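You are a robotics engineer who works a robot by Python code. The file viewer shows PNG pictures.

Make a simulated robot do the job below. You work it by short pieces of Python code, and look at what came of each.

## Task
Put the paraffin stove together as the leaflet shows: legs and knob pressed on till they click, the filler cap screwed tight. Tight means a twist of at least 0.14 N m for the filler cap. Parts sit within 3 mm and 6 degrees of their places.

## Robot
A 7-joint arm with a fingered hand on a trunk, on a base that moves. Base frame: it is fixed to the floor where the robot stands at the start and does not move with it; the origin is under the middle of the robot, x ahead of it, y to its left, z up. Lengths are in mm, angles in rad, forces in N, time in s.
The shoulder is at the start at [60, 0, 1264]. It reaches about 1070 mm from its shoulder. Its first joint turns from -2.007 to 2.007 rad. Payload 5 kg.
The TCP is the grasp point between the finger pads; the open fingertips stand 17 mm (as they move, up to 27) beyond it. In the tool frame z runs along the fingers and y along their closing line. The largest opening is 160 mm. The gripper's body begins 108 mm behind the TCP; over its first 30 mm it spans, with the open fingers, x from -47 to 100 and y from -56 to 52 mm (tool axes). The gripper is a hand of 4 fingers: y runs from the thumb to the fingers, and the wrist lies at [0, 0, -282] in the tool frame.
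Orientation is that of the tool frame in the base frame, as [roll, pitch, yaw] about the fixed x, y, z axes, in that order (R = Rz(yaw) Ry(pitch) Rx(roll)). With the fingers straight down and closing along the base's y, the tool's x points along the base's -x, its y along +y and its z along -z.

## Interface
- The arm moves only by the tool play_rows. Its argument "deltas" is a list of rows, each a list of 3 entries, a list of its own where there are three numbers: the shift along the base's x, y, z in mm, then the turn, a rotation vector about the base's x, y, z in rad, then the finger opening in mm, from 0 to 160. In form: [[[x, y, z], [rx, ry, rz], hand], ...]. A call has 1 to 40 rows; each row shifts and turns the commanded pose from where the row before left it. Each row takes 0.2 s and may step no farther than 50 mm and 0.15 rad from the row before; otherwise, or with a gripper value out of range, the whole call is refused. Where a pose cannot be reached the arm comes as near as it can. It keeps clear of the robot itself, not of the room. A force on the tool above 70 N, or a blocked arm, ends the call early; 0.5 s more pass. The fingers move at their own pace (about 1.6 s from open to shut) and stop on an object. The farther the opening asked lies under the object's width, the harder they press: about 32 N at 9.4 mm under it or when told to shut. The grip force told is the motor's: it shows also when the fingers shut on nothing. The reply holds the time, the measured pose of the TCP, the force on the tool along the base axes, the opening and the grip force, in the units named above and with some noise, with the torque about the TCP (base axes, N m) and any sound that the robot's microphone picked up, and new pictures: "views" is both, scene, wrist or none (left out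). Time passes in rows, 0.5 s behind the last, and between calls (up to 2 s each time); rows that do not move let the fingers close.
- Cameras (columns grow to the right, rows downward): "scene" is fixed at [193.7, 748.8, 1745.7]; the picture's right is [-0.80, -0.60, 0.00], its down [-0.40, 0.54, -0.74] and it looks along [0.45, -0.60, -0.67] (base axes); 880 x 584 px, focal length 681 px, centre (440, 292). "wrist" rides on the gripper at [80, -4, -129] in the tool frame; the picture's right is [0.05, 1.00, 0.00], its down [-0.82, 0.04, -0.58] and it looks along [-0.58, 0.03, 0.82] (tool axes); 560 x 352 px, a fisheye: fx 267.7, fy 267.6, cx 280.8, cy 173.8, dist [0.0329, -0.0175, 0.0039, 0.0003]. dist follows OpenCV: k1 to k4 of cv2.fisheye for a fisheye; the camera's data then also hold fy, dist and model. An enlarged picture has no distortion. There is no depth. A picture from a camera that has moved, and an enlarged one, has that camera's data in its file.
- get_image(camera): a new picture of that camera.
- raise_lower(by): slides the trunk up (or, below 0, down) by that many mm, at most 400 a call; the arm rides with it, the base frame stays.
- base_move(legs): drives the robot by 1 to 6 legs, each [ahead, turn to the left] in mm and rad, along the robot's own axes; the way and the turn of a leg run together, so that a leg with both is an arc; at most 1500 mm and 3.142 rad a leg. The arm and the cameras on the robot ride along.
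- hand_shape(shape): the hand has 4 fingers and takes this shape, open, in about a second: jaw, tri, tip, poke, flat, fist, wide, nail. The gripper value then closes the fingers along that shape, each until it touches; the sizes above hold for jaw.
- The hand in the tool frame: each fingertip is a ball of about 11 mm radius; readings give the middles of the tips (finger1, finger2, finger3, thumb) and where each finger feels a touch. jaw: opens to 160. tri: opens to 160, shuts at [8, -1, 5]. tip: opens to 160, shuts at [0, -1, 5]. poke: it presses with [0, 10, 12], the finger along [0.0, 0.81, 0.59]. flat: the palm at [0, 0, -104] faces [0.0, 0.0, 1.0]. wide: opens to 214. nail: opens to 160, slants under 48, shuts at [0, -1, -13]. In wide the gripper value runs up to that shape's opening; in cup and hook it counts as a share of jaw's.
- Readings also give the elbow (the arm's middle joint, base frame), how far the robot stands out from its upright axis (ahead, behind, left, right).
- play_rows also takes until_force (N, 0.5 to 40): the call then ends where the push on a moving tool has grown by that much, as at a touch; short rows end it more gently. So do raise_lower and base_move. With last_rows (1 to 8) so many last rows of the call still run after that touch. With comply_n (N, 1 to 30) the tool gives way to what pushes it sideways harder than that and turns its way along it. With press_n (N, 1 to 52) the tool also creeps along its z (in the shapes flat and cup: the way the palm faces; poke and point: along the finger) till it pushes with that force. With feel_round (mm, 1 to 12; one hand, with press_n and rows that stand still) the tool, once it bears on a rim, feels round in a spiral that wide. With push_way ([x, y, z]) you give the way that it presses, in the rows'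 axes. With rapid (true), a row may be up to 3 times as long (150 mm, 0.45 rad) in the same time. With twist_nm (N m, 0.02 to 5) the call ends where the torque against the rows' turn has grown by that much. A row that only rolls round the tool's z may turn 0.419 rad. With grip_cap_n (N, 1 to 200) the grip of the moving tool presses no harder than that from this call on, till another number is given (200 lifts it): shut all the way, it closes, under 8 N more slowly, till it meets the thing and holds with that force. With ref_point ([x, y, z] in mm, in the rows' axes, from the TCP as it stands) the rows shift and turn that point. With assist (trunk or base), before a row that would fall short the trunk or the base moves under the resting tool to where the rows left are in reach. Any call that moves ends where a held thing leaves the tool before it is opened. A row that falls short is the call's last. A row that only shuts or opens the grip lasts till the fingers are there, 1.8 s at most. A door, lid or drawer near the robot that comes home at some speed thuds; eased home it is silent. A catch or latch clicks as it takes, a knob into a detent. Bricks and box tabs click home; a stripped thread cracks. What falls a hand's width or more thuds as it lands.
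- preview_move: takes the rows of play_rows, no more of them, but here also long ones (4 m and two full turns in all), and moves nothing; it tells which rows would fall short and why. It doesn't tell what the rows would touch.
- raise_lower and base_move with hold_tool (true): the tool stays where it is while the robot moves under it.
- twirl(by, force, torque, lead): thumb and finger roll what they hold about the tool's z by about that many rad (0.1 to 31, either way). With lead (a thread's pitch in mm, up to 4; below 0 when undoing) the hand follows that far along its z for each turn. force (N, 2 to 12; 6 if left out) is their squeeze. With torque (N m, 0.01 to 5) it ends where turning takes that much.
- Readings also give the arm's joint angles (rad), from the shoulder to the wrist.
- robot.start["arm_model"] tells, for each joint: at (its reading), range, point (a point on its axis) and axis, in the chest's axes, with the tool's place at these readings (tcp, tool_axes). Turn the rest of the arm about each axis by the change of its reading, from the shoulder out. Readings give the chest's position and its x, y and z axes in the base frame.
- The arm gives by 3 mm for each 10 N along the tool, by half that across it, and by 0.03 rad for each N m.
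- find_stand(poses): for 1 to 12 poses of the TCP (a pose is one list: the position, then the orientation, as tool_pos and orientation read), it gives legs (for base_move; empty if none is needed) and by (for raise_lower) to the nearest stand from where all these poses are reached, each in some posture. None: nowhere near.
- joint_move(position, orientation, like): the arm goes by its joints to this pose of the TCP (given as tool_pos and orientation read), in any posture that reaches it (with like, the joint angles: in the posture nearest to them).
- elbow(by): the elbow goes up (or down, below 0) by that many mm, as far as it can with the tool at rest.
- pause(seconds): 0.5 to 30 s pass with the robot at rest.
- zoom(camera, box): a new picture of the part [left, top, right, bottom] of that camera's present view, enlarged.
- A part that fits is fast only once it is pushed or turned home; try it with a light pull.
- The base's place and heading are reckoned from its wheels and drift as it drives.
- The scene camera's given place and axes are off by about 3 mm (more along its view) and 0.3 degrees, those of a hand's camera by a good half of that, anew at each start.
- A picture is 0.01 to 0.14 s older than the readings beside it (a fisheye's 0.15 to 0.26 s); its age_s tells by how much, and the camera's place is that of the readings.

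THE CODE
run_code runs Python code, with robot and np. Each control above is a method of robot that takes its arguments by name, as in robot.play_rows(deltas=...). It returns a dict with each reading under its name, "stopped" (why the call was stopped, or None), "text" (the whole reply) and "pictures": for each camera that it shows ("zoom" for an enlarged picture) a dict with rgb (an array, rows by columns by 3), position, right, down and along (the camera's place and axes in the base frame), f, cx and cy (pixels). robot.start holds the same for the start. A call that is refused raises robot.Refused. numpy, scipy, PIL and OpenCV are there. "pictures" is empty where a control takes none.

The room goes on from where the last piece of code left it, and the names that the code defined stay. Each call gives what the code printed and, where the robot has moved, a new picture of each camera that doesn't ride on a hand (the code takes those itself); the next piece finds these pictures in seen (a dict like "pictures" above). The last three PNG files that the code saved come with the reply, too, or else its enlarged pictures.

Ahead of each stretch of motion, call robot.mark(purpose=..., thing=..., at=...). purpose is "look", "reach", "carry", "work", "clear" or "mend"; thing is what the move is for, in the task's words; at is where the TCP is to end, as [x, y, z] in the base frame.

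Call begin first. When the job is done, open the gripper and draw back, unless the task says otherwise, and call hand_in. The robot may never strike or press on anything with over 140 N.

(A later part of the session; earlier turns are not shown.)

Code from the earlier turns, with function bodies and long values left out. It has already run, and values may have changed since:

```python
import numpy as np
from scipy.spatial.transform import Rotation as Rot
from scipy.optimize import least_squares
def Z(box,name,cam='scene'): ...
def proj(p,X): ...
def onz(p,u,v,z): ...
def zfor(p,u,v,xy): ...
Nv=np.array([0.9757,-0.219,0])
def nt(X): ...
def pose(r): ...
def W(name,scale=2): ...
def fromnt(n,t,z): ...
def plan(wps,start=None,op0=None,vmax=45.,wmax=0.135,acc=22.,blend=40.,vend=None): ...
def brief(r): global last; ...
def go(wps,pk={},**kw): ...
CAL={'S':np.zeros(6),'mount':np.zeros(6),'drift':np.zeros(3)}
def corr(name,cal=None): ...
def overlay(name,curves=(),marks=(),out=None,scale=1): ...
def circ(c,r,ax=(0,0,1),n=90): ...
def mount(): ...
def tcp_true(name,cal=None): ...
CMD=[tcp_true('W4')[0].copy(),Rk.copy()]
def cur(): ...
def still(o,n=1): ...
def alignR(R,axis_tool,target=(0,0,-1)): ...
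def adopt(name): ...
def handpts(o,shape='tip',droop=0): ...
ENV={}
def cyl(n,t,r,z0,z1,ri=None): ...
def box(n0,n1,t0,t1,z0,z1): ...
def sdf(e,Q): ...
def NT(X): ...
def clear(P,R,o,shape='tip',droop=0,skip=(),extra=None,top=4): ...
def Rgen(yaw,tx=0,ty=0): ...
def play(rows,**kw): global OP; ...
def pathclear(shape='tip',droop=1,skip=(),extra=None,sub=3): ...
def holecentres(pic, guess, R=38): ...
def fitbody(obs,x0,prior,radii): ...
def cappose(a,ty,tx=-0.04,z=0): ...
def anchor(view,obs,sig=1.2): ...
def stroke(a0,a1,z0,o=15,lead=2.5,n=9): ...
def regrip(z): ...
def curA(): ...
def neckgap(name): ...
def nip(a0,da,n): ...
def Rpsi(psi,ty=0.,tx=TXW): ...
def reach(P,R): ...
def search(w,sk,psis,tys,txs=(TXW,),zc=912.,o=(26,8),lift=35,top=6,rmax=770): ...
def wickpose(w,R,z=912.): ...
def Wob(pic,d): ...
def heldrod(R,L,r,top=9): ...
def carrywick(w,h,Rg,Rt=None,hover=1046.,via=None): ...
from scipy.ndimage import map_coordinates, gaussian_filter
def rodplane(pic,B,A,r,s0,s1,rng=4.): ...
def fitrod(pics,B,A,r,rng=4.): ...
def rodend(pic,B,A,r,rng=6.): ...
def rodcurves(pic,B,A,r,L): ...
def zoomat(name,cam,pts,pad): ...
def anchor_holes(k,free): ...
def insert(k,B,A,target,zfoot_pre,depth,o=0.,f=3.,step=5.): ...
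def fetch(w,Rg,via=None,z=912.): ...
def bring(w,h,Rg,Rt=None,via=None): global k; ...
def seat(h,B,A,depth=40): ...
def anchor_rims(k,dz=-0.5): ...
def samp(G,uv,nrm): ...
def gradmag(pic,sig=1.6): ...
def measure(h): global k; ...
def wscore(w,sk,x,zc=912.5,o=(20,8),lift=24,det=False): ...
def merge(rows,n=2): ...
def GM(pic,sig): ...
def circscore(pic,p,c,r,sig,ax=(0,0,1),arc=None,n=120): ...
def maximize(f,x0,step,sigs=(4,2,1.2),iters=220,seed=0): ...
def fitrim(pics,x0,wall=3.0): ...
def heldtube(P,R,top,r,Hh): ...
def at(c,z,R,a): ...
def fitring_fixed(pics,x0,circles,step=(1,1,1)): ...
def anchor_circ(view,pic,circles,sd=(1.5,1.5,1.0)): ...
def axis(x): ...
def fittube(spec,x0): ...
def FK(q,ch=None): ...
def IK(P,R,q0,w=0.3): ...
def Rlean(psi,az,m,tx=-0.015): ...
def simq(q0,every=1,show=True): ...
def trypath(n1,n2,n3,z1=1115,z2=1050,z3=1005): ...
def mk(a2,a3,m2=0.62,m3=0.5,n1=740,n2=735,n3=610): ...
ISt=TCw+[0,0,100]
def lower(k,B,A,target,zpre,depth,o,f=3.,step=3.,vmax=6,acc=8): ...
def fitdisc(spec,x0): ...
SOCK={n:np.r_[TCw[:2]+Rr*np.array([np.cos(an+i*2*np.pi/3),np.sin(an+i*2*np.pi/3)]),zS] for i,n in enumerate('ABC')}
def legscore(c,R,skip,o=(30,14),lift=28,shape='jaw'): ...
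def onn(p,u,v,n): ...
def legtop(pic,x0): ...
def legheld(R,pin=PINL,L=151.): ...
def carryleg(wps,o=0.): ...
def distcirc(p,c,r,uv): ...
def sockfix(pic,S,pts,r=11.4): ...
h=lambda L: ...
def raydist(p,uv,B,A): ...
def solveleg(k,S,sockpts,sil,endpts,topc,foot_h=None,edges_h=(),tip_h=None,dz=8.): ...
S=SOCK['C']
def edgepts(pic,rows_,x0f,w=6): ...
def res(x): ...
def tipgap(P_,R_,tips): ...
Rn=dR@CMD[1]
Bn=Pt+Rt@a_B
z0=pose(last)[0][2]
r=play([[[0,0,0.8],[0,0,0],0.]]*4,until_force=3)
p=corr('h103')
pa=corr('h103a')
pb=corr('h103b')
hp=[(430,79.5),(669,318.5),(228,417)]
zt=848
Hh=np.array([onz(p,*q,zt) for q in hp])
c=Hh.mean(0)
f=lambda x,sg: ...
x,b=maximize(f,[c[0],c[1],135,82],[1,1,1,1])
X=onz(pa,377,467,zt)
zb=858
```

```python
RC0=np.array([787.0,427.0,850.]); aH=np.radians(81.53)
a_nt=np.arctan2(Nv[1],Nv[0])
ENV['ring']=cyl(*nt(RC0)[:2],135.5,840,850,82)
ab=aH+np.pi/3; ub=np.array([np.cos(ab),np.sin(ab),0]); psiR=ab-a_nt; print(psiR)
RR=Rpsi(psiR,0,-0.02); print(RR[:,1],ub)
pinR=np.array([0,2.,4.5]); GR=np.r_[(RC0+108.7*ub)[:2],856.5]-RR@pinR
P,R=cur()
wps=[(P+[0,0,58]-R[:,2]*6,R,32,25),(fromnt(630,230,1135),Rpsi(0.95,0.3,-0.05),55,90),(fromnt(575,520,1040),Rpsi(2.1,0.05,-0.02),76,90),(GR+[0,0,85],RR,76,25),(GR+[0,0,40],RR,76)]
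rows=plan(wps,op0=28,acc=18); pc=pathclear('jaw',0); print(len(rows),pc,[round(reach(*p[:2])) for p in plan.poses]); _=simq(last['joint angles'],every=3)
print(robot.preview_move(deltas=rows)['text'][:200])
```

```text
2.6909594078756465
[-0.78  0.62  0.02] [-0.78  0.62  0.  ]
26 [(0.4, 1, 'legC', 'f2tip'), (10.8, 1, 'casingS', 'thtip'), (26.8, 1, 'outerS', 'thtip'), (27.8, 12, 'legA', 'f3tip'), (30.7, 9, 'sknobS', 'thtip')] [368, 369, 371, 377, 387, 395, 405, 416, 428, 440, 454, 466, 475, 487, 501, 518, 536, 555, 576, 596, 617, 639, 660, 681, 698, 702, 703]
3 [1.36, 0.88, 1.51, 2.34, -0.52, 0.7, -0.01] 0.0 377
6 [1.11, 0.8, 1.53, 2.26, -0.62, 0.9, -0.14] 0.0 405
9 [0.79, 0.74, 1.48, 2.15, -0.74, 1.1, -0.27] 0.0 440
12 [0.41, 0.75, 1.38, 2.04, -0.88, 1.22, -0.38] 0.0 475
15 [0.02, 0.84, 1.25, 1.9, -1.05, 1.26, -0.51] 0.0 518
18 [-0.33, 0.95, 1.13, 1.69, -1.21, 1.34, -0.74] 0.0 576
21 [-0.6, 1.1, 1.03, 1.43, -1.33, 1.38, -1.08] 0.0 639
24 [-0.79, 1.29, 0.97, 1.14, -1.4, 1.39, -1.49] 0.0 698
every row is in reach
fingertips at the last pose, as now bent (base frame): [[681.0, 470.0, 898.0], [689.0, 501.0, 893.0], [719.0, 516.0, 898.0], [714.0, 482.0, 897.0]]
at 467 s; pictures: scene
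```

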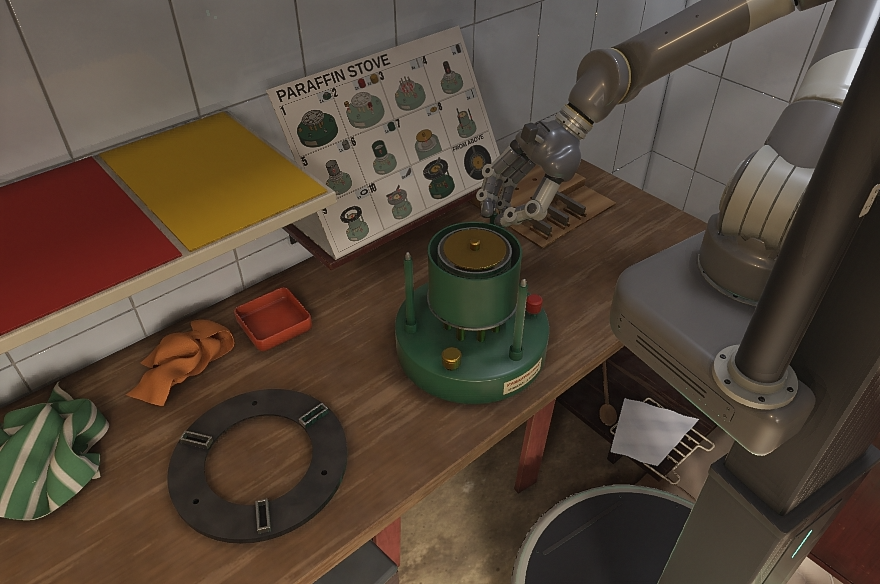

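```python
def armpts(q):
    _,_,pts=FK(q); return np.array(pts)
qs=simq(last['joint angles'],show=False)
print(NT(armpts(last['joint angles'])).round(0), nt(np.array(last['elbow'])))
def armclear(q):
    p=armpts(q); X=np.r_[np.linspace(p[1],p[3],10),np.linspace(p[3],p[5],12)]; Q=NT(X)
    return min((round(float((sdf(e,Q)-65).min())),k_) for k_,e in ENV.items())
for i,q in enumerate(qs):
    if i%3==0 or i==len(qs)-1: print(i,NT(armpts(q))[[3,5]].round(0).tolist(),armclear(q))
q,e=IK(GR,RR,qs[-1],w=3); print(q.round(2),NT(armpts(q))[[3,5]].round(0).tolist(),armclear(q))
```

```text
[[ 282.    1. 1164.]
 [ 282.    1. 1264.]
 [ 297.  -92. 1331.]
 [ 369. -309. 1481.]
 [ 476. -260. 1421.]
 [ 637. -107. 1272.]
 [ 649.  -62. 1219.]] [ 369.69 -308.31 1481.1 ]
0 [[365.0, -307.0, 1486.0], [634.0, -103.0, 1281.0]] (211, 'legC')
3 [[366.0, -283.0, 1516.0], [652.0, -67.0, 1349.0]] (245, 'legC')
6 [[430.0, -231.0, 1538.0], [680.0, 30.0, 1378.0]] (240, 'legC')
9 [[493.0, -158.0, 1549.0], [693.0, 146.0, 1394.0]] (210, 'wshelf')
12 [[550.0, -74.0, 1535.0], [671.0, 270.0, 1383.0]] (127, 'wshelf')
15 [[588.0, 30.0, 1502.0], [637.0, 393.0, 1355.0]] (96, 'wshelf')
18 [[589.0, 134.0, 1461.0], [599.0, 504.0, 1322.0]] (96, 'wshelf')
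21 [[577.0, 216.0, 1397.0], [586.0, 589.0, 1266.0]] (79, 'wshelf')
24 [[560.0, 264.0, 1331.0], [584.0, 633.0, 1192.0]] (73, 'wshelf')
25 [[560.0, 265.0, 1326.0], [584.0, 633.0, 1183.0]] (74, 'wshelf')
[-0.82  1.42  0.94  1.08 -1.43  1.3  -1.46] [[559.0, 271.0, 1300.0], [584.0, 633.0, 1143.0]] (79, 'wshelf')
at 467 s; pictures: none, as the robot has not moved
```

```python
wps[0]=(P+[0,0,58]-R[:,2]*6+R[:,1]*5,R,34,25)
rows=plan(wps,op0=31,acc=18); pc=pathclear('jaw',0); print(pc)
robot.mark(purpose='clear',thing='leg',at=list(map(float,wps[0][0])))
r=play(still(31))
robot.mark(purpose='reach',thing='top ring',at=list(map(float,GR)))
r=play(rows)
W('W104'); Z([170,40,390,240],'w104a','wrist'); CAL['w104']=np.array([0,.8,-.5,0,0,0])
def ringcurves(c,a,A=(0,0,1)):
    """c: centre of the top face, a: azimuth of a hole, A: normal"""
    Rm=alignR(np.eye(3),[0,0,1],np.array(A)/np.linalg.norm(A))@Rot.from_rotvec([0,0,a]).as_matrix(); out=[circ([0,0,0],135.5,n=160),circ([0,0,0],82,n=120)]
    for i in range(3):
        Rz=Rot.from_rotvec([0,0,i*2*np.pi/3]).as_matrix(); out.append(circ([108.5,0,0],4.9,n=24)@Rz.T)
        Rb=Rot.from_rotvec([0,0,i*2*np.pi/3+np.pi/3]).as_matrix()
        for (x0,x1,w) in((83,130,8.3),(86,127.2,5.4)):
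            cs=np.array([[x0,-w,10],[x1,-w,10],[x1,w,10],[x0,w,10],[x0,-w,10]]); out.append(np.concatenate([np.linspace(cs[j],cs[j+1],n_,endpoint=False) for j,n_ in enumerate((20,8,20,8))])@Rb.T)
    return [c+o@Rm.T for o in out]
overlay('w104a',ringcurves(RC0,aH),scale=2); overlay('W104',ringcurves(RC0,aH),scale=2)
zoomat('h104','scene',np.r_[circ(ISt,125),circ(ISt+[0,0,20],125)],4)
PINS={n:np.r_[SOCK[n][:2],1075.] for n in 'ABC'}
overlay('h104',[circ(v-[0,0,12],7) for v in PINS.values()],list(PINS.values()))
```

```text
[(2.2, 1, 'legC', 'f2tip'), (10.2, 1, 'casingS', 'thtip'), (26.2, 1, 'outerS', 'thtip'), (27.6, 12, 'legA', 'f3tip'), (30.6, 9, 'sknobS', 'thtip')]
time_s: 468.1 | tool_pos: [685.2, -78.8, 1059.0] | orientation: [2.931, -0.694, 1.386] | contact_force: [0.3, -0.6, 0.4] | mean force: [-0.55, -0.44, -0.1] | moment: [0.0, -0.03, 0.0] | grip_width: 31.3 | finger_force: 0.0 | fingertips: [[30.5, 25.9, 6.2], [0.2, 27.3, 5.3], [-30.0, 25.1, 6.3], [0.7, -27.7, 3.7]] | joint angles: [1.283, 0.948, 1.314, 2.361, -0.559, 0.536, 0.012] | joints allow a turn about the tool's z of: [4.363, -3.491]
   meas-cmd [-0.95 -2.45 -0.2 ] [-0.002, -0.003, 0.001]
time_s: 473.7 | tool_pos: [702.0, 491.3, 900.9] | orientation: [3.123, -0.001, -2.243] | contact_force: [1.2, -0.6, -0.3] | moment: [-0.03, 0.01, -0.01] | grip_width: 74.4 | finger_force: 0.1 | fingertips: [[30.2, 48.5, 6.0], [-0.3, 46.8, 5.6], [-30.4, 47.5, 5.4], [-0.2, -49.2, 4.3]] | joint angles: [-0.798, 1.347, 0.956, 1.122, -1.422, 1.344, -1.47] | joints allow a turn about the tool's z of: [4.538, -1.396]
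   meas-cmd [-1.53 -2.02 -0.06] [-0.002, -0.0, -0.001]
at 474 s; pictures: scene, W104_o.png, h104.png, h104_o.png
```

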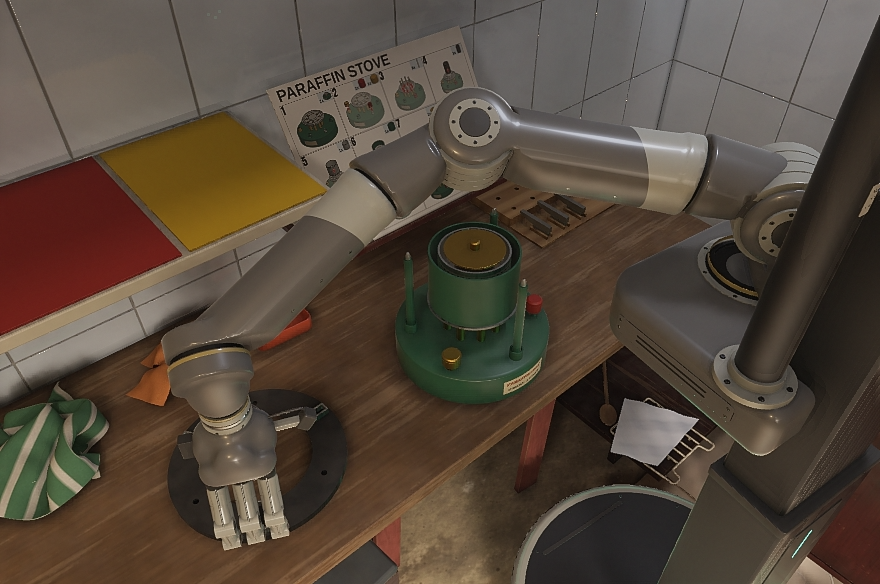

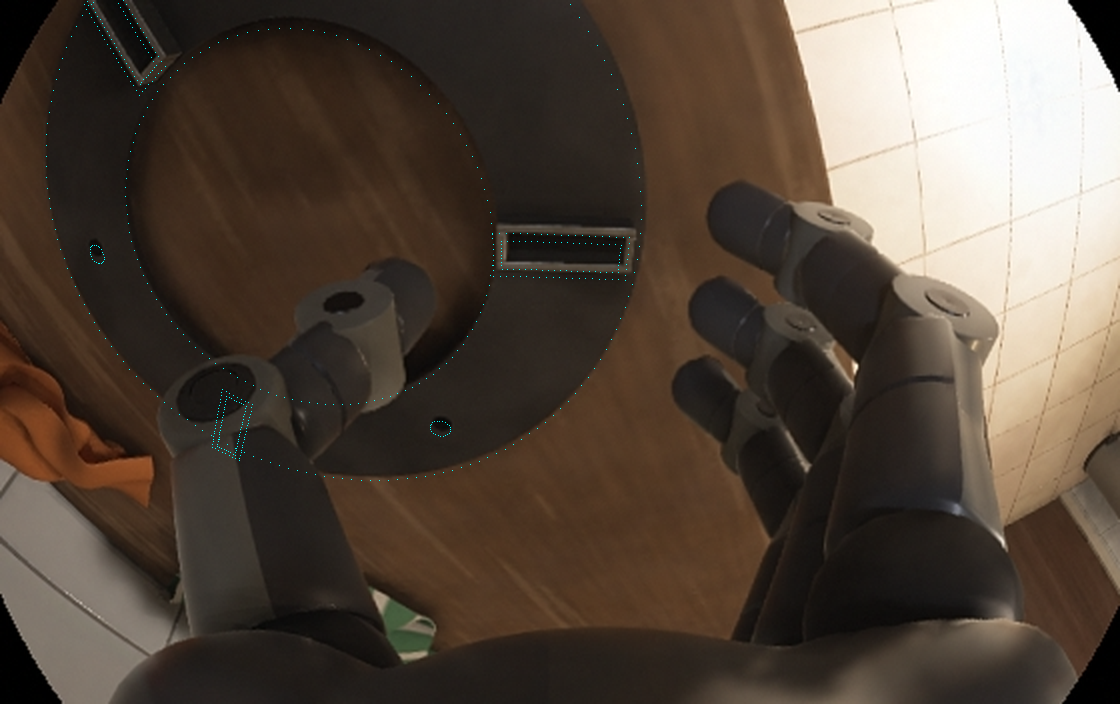

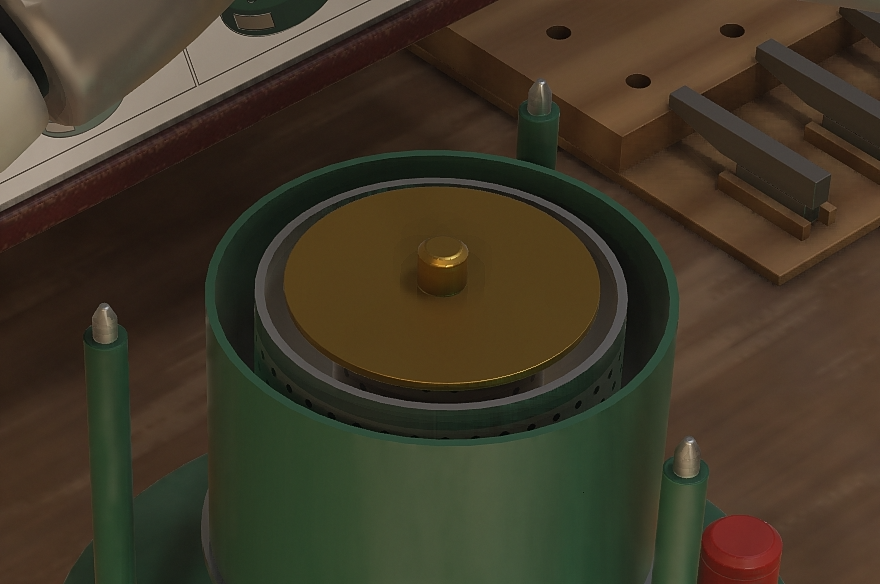

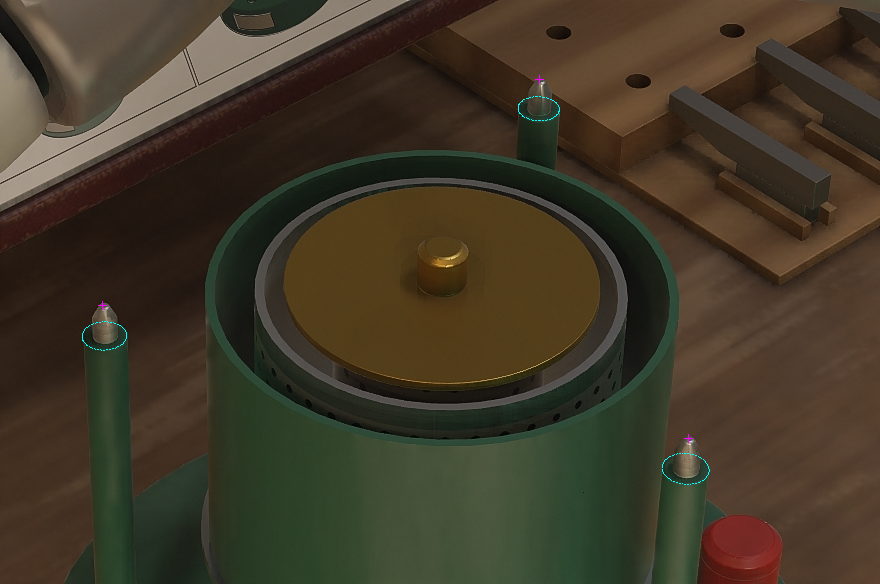

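```python
def curvescore(pic,p,curves,sig,mask=None):
    gx,gy=GM(pic,sig); tot=0; n=0; Hh_,Ww=gx.shape[:2]
    for X in curves:
        uv=proj(p,X); tg=np.roll(uv,-1,0)-np.roll(uv,1,0); nr=np.c_[tg[:,1],-tg[:,0]]; nr/=np.linalg.norm(nr,axis=1)[:,None]+1e-9
        co=[uv[:,1],uv[:,0]]
        v=np.stack([map_coordinates(gx[...,i],co,order=1)*nr[:,0]+map_coordinates(gy[...,i],co,order=1)*nr[:,1] for i in range(3)],-1)
        tot+=np.sqrt(np.linalg.norm(v,axis=1)*sig).sum(); n+=len(X)
    return tot/n
def fitring(pics,x0,free=(1,1,1,1,0,0),iters=120):
    ps={q:corr(q) for q in pics}
    f=lambda x,sg: sum(curvescore(q,ps[q],ringcurves(x[:3],x[3],(x[4],x[5],1)),sg*(0.5 if q[0]=='W' else 1)) for q in pics)
    return maximize(f,x0,np.array([1,1,1,.006,.006,.006])*free,iters=iters)
Z([20,0,260,200],'w104b','wrist')
x,b=fitring(['w104a','w104b'],np.r_[RC0,aH,0,0]); print(x-np.r_[RC0,aH,0,0],b); RGw=x.copy()
overlay('w104a',ringcurves(x[:3],x[3]),scale=2); overlay('w104b',ringcurves(x[:3],x[3]),scale=2)
```

```text
[-3.63 -1.57  0.95 -0.    0.    0.  ] 0.6355217285071948
at 474 s; pictures: w104b.png, w104a_o.png, w104b_o.png
```

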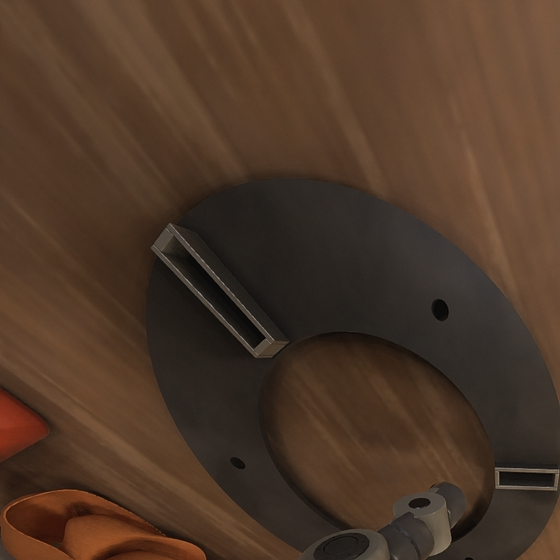

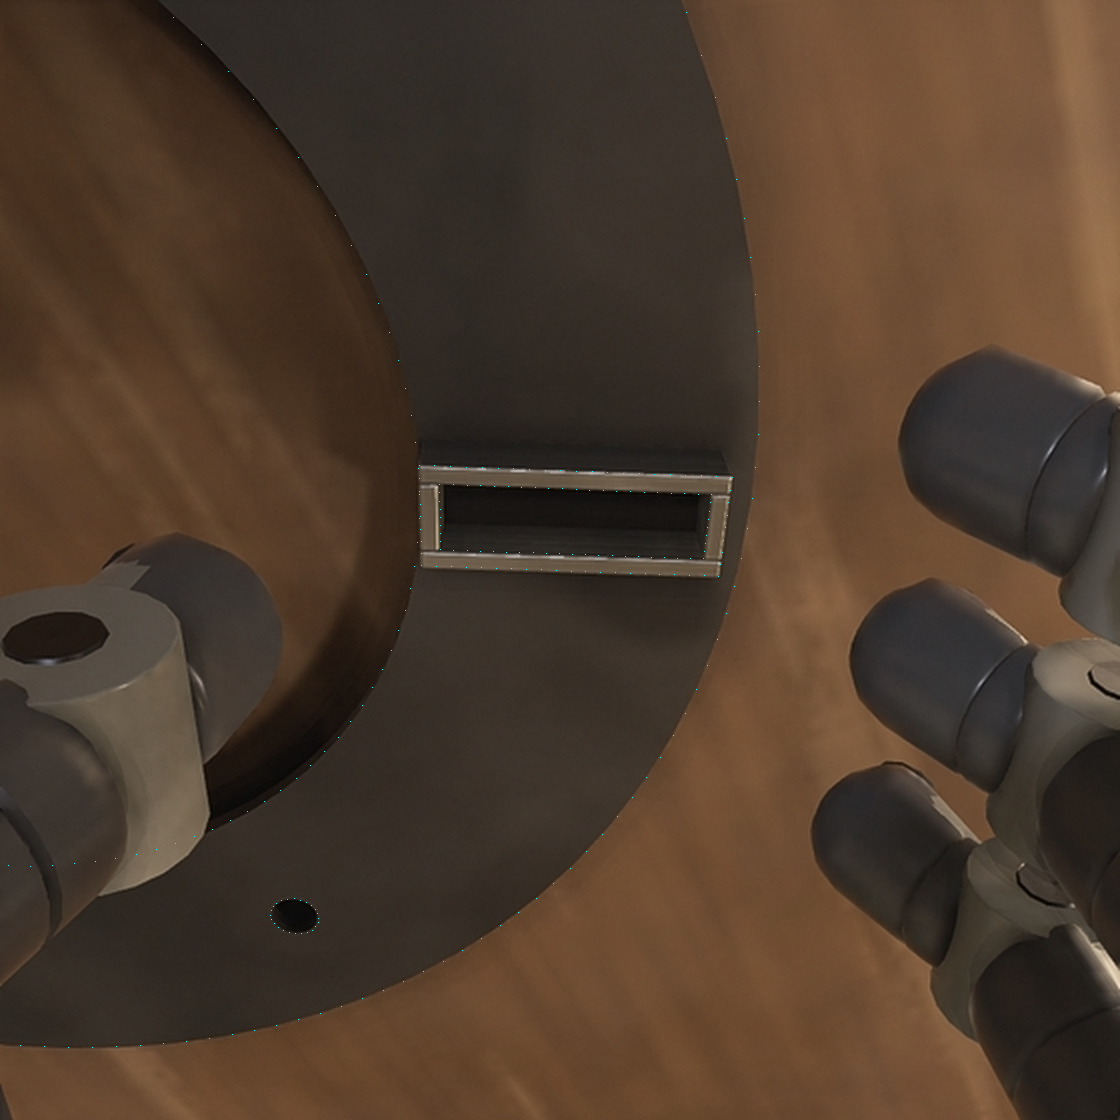

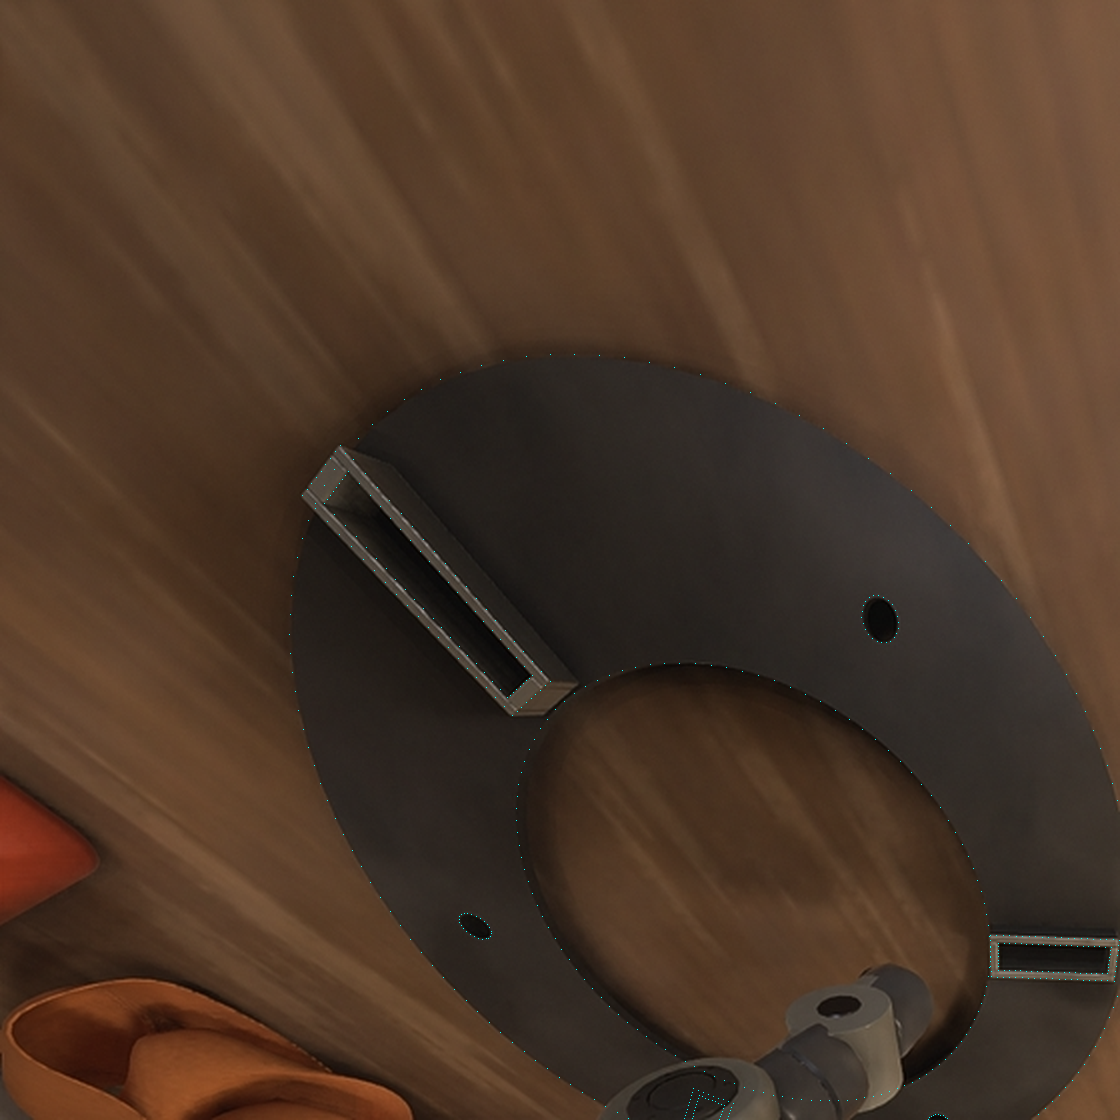

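```python
adopt('W104'); CMD[1]=RR.copy()
ab=RGw[3]+np.pi/3; ub=np.array([np.cos(ab),np.sin(ab),0])
GR=np.r_[(RGw[:3]+108.7*ub)[:2],RGw[2]+6]-RR@np.array([0,1.5,4.5])
r=go([(GR+[0,0,5],RR,70)],pk=dict(vmax=15,acc=10,vend=5))
r=play([[[0,0,-2.],[0,0,0],70.]]*4,until_force=2); print(CMD[0]-GR,r.get('touch'))
W('W105'); Z([200,90,360,220],'w105a','wrist')
```

```text
time_s: 475.1 | tool_pos: [700.5, 490.5, 867.9] | orientation: [3.122, 0.001, -2.245] | contact_force: [1.1, -0.9, 0.1] | moment: [0.03, -0.03, -0.03] | grip_width: 70.4 | finger_force: 0.1 | fingertips: [[29.5, 45.9, 6.1], [-0.1, 46.0, 6.6], [-29.8, 46.0, 6.3], [0.4, -48.2, 3.6]] | joint angles: [-0.81, 1.395, 0.934, 1.107, -1.426, 1.295, -1.447] | joints allow a turn about the tool's z of: [4.538, -1.396]
   meas-cmd [ 0.88 -1.71  1.48] [0.001, -0.001, -0.003]
time_s: 476.4 | tool_pos: [700.9, 490.9, 860.7] | orientation: [3.123, -0.001, -2.243] | contact_force: [0.0, -1.4, 0.0] | moment: [-0.01, 0.02, 0.03] | grip_width: 70.4 | finger_force: 0.0 | fingertips: [[29.5, 45.9, 6.1], [-0.1, 46.0, 6.6], [-29.8, 46.0, 6.3], [0.4, -48.2, 3.6]] | joint angles: [-0.813, 1.407, 0.929, 1.098, -1.426, 1.285, -1.447] | joints allow a turn about the tool's z of: [4.538, -1.396]
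   meas-cmd [ 1.28 -1.31  2.28] [-0.002, -0.0, -0.001]
[ 0.  0. -3.] None
at 476 s; pictures: scene, W105.png, w105a.png
```

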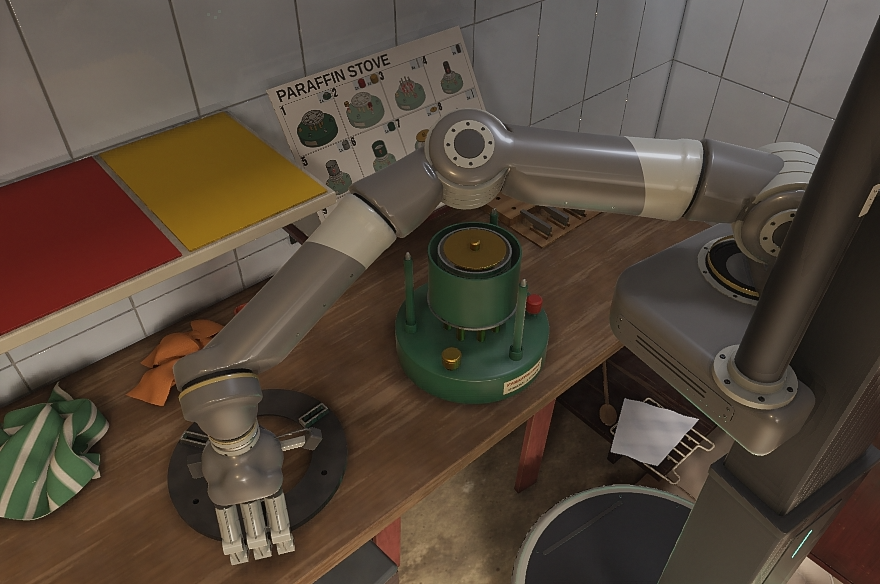

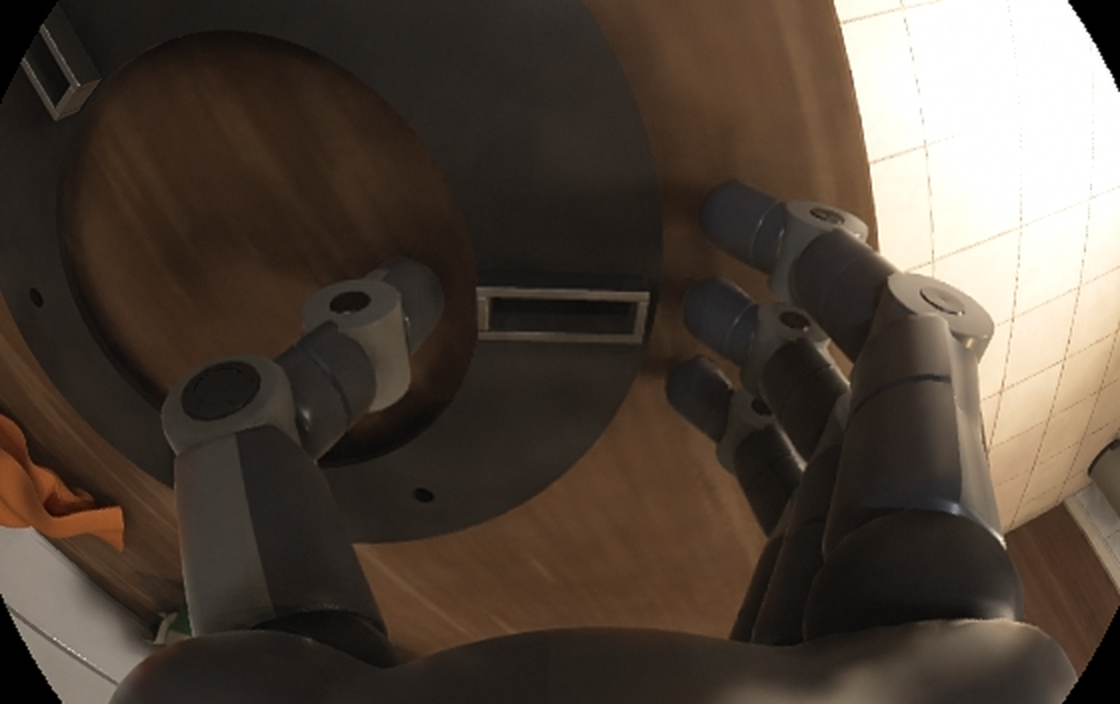

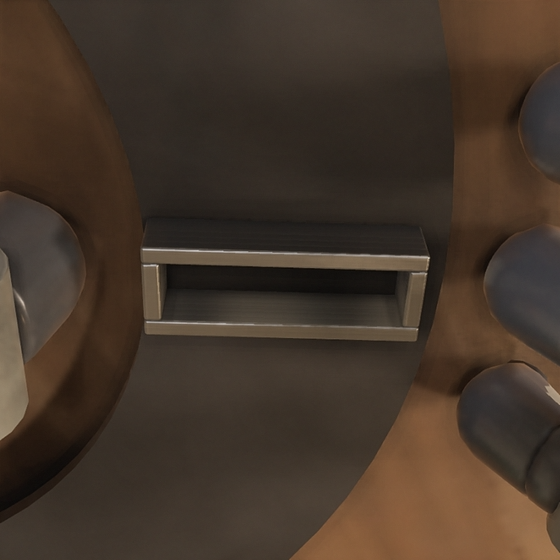

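```python
CAL['w105']=CAL['w104'].copy(); Z([20,0,260,200],'w105b','wrist')
x,b=fitring(['w105a','w105b'],RGw); Pt,Rt=tcp_true('W105'); ub=np.array([np.cos(x[3]+np.pi/3),np.sin(x[3]+np.pi/3),0]); bt=Rt.T@(x[:3]+108.7*ub-Pt); print(x-RGw,'band top in tool',bt, Rt.T@ub)
if abs(bt[0])<2.5 and 7<bt[2]<12:
    r=play(still(58)+still(50)+still(44)+still(30,3),grip_cap_n=30); print(r.get('touch'))
    W('W106'); Z([200,90,360,220],'w106a','wrist')
```

```text
[0.78 0.43 1.78 0.   0.   0.  ] band top in tool [0.66 1.74 6.73] [0.   1.   0.02]
at 476 s; pictures: w105b.png
```

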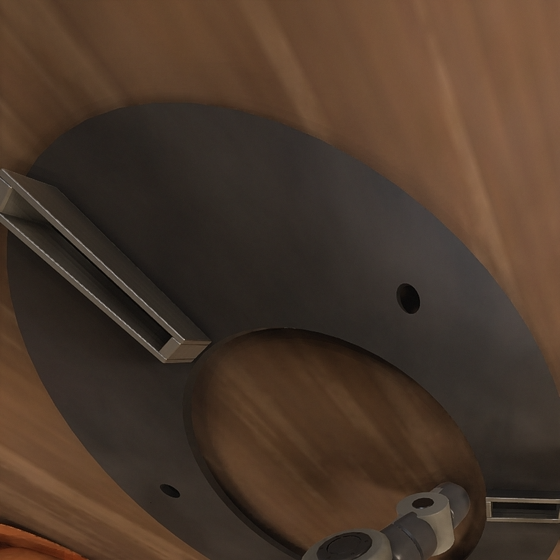

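```python
RGw=x.copy()
r=play(still(58)+still(50)+still(44)+still(30,3),grip_cap_n=30); print(r.get('touch'))
W('W106'); Z([200,90,360,220],'w106a','wrist')
```

```text
time_s: 478.4 | tool_pos: [701.0, 490.7, 861.2] | orientation: [3.114, -0.001, -2.246] | contact_force: [2.3, 0.2, 1.8] | mean force: [0.59, 0.15, 0.35] | moment: [0.16, 0.18, 0.01] | grip_width: 46.3 | finger_force: 29.9 | fingertips: [[30.0, 32.1, 6.4], [0.2, 36.1, 6.1], [-30.5, 32.3, 4.8], [0.0, -32.9, 3.2]] | touch: [[29.6, 25.3, 8.3], [-0.1, 28.4, 9.6], [-29.7, 24.9, 9.0], [0.1, -24.0, 2.4]] | joint angles: [-0.808, 1.408, 0.932, 1.1, -1.422, 1.283, -1.45] | joints allow a turn about the tool's z of: [4.538, -1.396]
   meas-cmd [ 1.38 -1.51  2.78] [0.004, 0.007, -0.004]
[[29.6, 25.3, 8.3], [-0.1, 28.4, 9.6], [-29.7, 24.9, 9.0], [0.1, -24.0, 2.4]]
at 478 s; pictures: scene, W106.png, w106a.png
```

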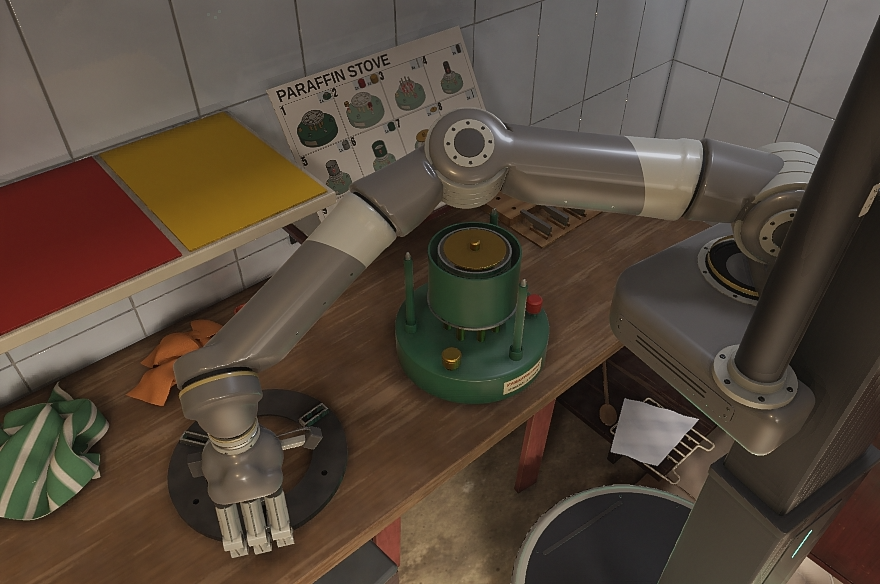

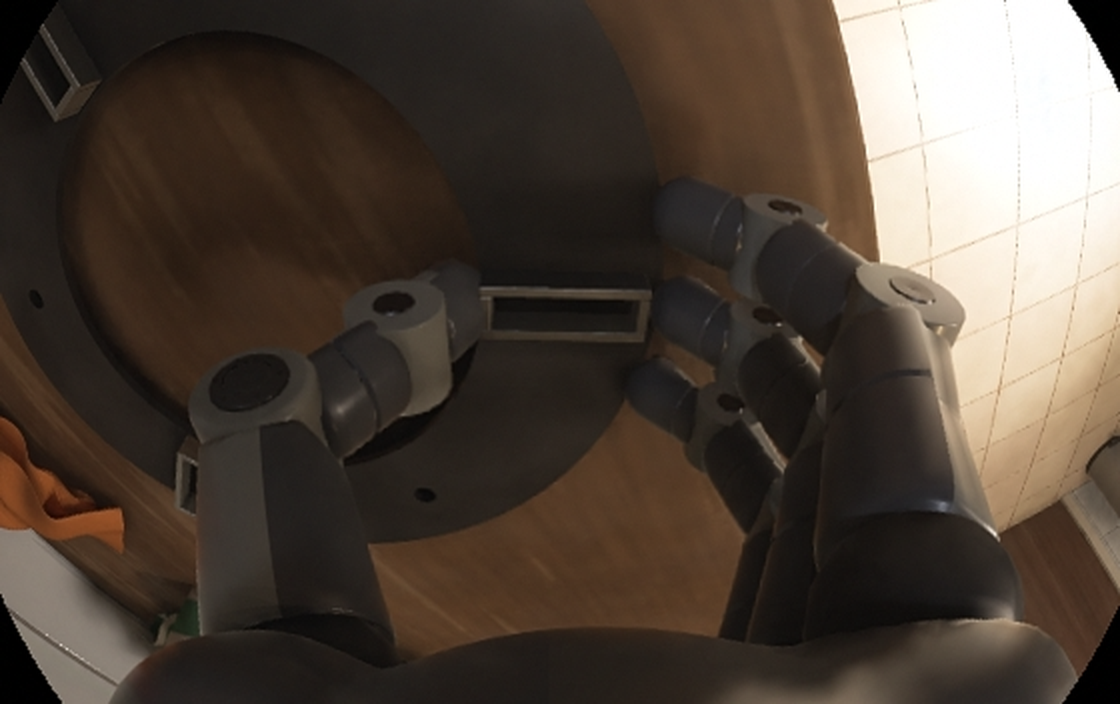

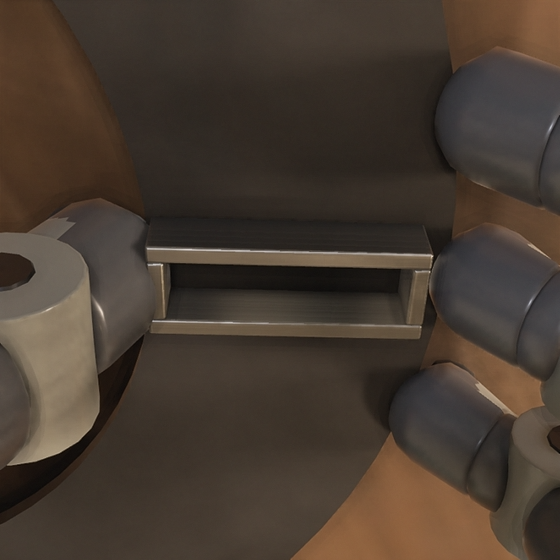

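```python
robot.mark(purpose='carry',thing='top ring',at=[626.,133.,1083.])
r=play([[[0,0,d],[0,0,0],30.] for d in(2,4,5,5,4)]+still(30,2)); print(r.get('touch'))
W('W107'); Z([200,90,360,220],'w107a','wrist'); Z([20,0,260,200],'w107b','wrist'); Z([155,370,360,550],'h107'); CAL['w107']=CAL['w104'].copy()
x0=RGw+[0,0,15,0,0,0]
x,b=fitring(['w107a','w107b'],x0,free=(1,1,2,1,3,3),iters=200); print((x-RGw).round(3).tolist(),b)
overlay('w107b',ringcurves(x[:3],x[3],(x[4],x[5],1)),scale=2); overlay('w107a',ringcurves(x[:3],x[3],(x[4],x[5],1)),scale=2); overlay('h107')
```

```text
time_s: 480.2 | tool_pos: [700.4, 490.2, 879.7] | orientation: [3.12, -0.005, -2.245] | contact_force: [-0.1, -0.4, -3.1] | mean force: [0.1, 0.13, -2.83] | moment: [0.23, 0.25, 0.0] | grip_width: 39.9 | finger_force: 29.9 | fingertips: [[29.7, 29.6, 5.9], [0.4, 31.4, 6.0], [-29.7, 29.2, 6.1], [-0.2, -28.1, 3.3]] | touch: [[24.9, 28.9, 17.0], [0.8, 30.3, 12.8], [-24.9, 29.4, 16.9], [-0.2, -19.0, 3.2]] | joint angles: [-0.808, 1.374, 0.932, 1.112, -1.408, 1.311, -1.463] | joints allow a turn about the tool's z of: [4.538, -1.396]
   meas-cmd [ 0.78 -2.01  1.28] [-0.003, 0.004, -0.003]
[[24.9, 28.9, 17.0], [0.8, 30.3, 12.8], [-24.9, 29.4, 16.9], [-0.2, -19.0, 3.2]]
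[-2.168, 1.175, 14.213, 0.009, 0.029, 0.052] 0.29064913683991883
at 480 s; pictures: scene, w107b_o.png, w107a_o.png, h107_o.png
```

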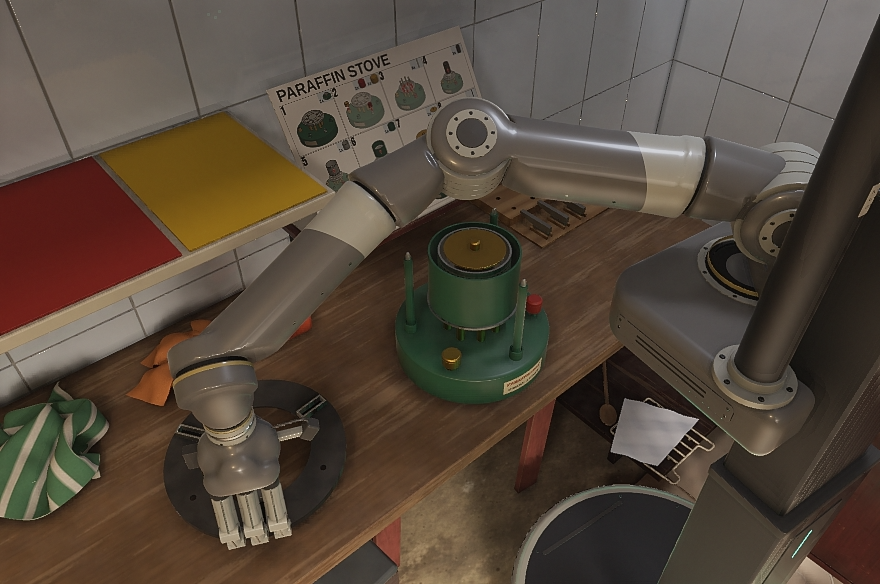

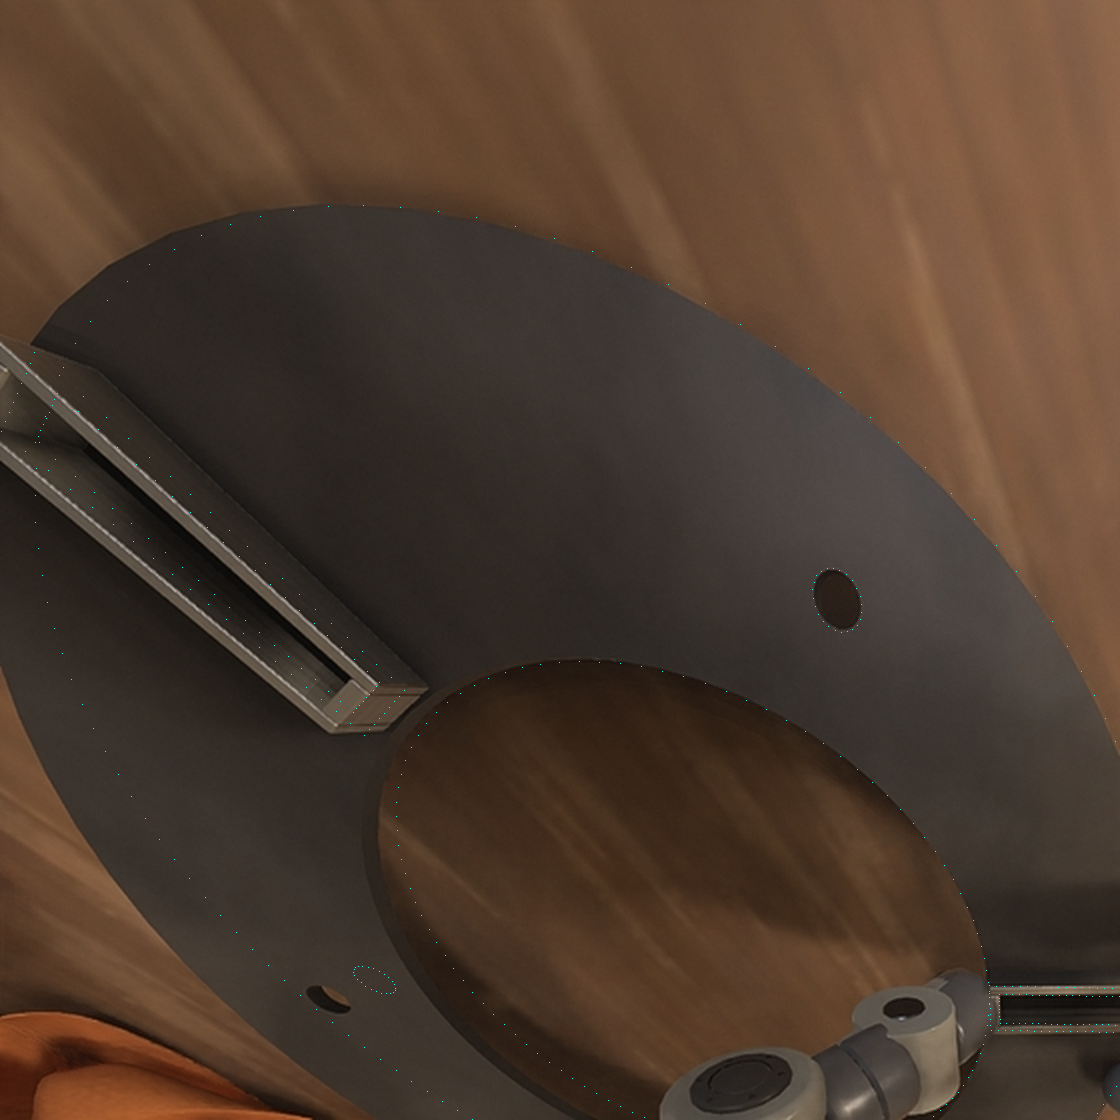

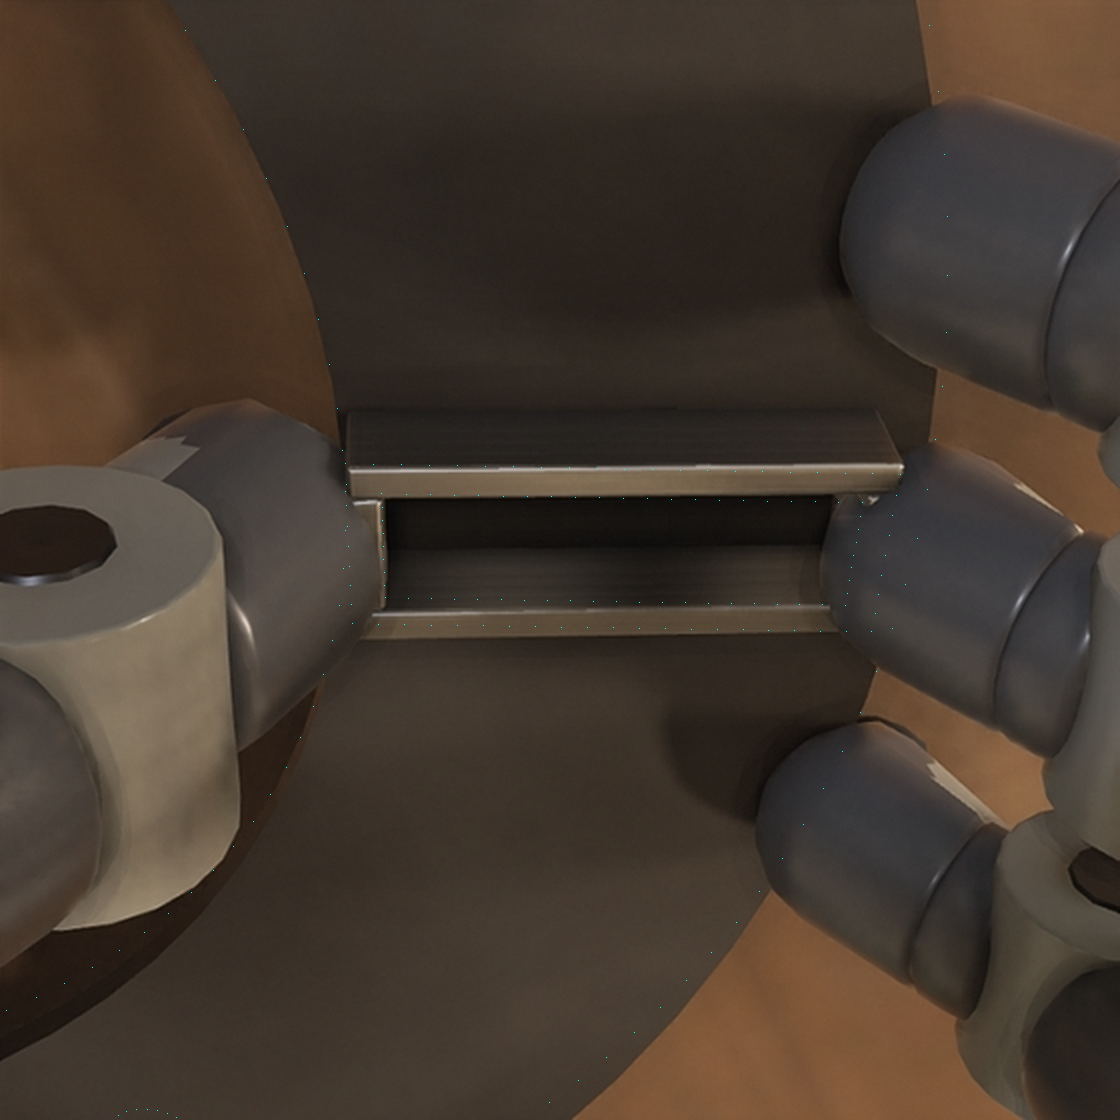

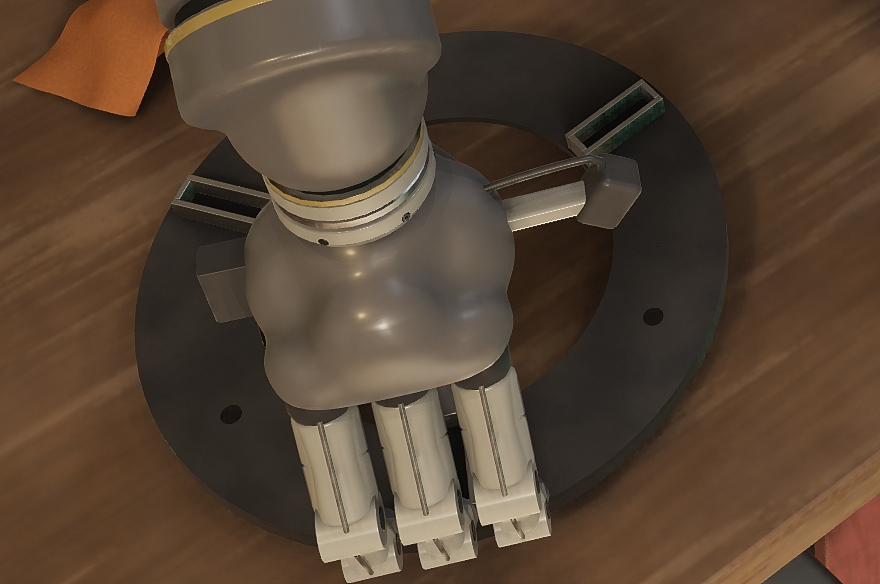

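```python
def ringR(x): return alignR(np.eye(3),[0,0,1],np.array([x[4],x[5],1])/np.linalg.norm([x[4],x[5],1]))@Rot.from_rotvec([0,0,x[3]]).as_matrix()
def rp(r_,deg,w=0,z=0): return Rot.from_rotvec([0,0,np.radians(deg)]).as_matrix()@np.array([r_,w,z],float)
def fitringpts(obs,x0):
    s=least_squares(lambda x:np.concatenate([(proj(corr(p_),x[:3]+ringR(x)@X)[0]-np.array(uv))/sg for p_,uv,X,sg in obs]),x0); print(s.fun.round(1)); return s.x
# gripped box at 60 deg in the ring's frame; tool +x is toward larger angles
obs=[('w107b',h([(837,600)])[0],rp(108.5,120),1),('w107b',h([(329,999)])[0],rp(108.5,240),1),
     ('w107b',h([(374,686)])[0],rp(83,180,-8.3,10),1),('w107b',h([(331,732)])[0],rp(83,180,8.3,10),1),
     ('w107a',h([(348,468)])[0],rp(83,60,8.3,10),1.5),('w107a',h([(903,466)])[0],rp(130,60,8.3,10),1.5)]
x=fitringpts(obs,RGw+[0,0,15,0,0,0]); print((x-RGw).round(3).tolist())
Pt,Rt=tcp_true('W107'); Rm=ringR(x)
for nm,X in(('box inner top',rp(83,60,0,10)),('box outer top',rp(130,60,0,10)),('ring inner top',rp(82,60)),('ring outer top',rp(135.5,60)),('far',rp(135.5,240))): print(nm,Rt.T@(x[:3]+Rm@X-Pt),(x[:3]+Rm@X)[2].round(1))
overlay('w107b',ringcurves(x[:3],x[3],(x[4],x[5],1)),scale=2); overlay('w107a',ringcurves(x[:3],x[3],(x[4],x[5],1)),scale=2)
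```

```text
[-0.1 -0.4 -0.  -0.3  1.2 -0.1 -1.   0.5  0.   0.2 -0.  -0.1]
[-2.269, 1.144, 20.597, 0.008, -0.034, 0.058]
box inner top [  0.66 -18.71   1.17] 878.1
box outer top [ 1.16 28.12  5.16] 875.2
ring inner top [  0.83 -20.56  11.05] 868.2
ring outer top [ 1.4  32.75 15.59] 864.9
far [  -1.48 -237.26   -7.4 ] 881.8
at 480 s; pictures: w107b_o.png, w107a_o.png
```

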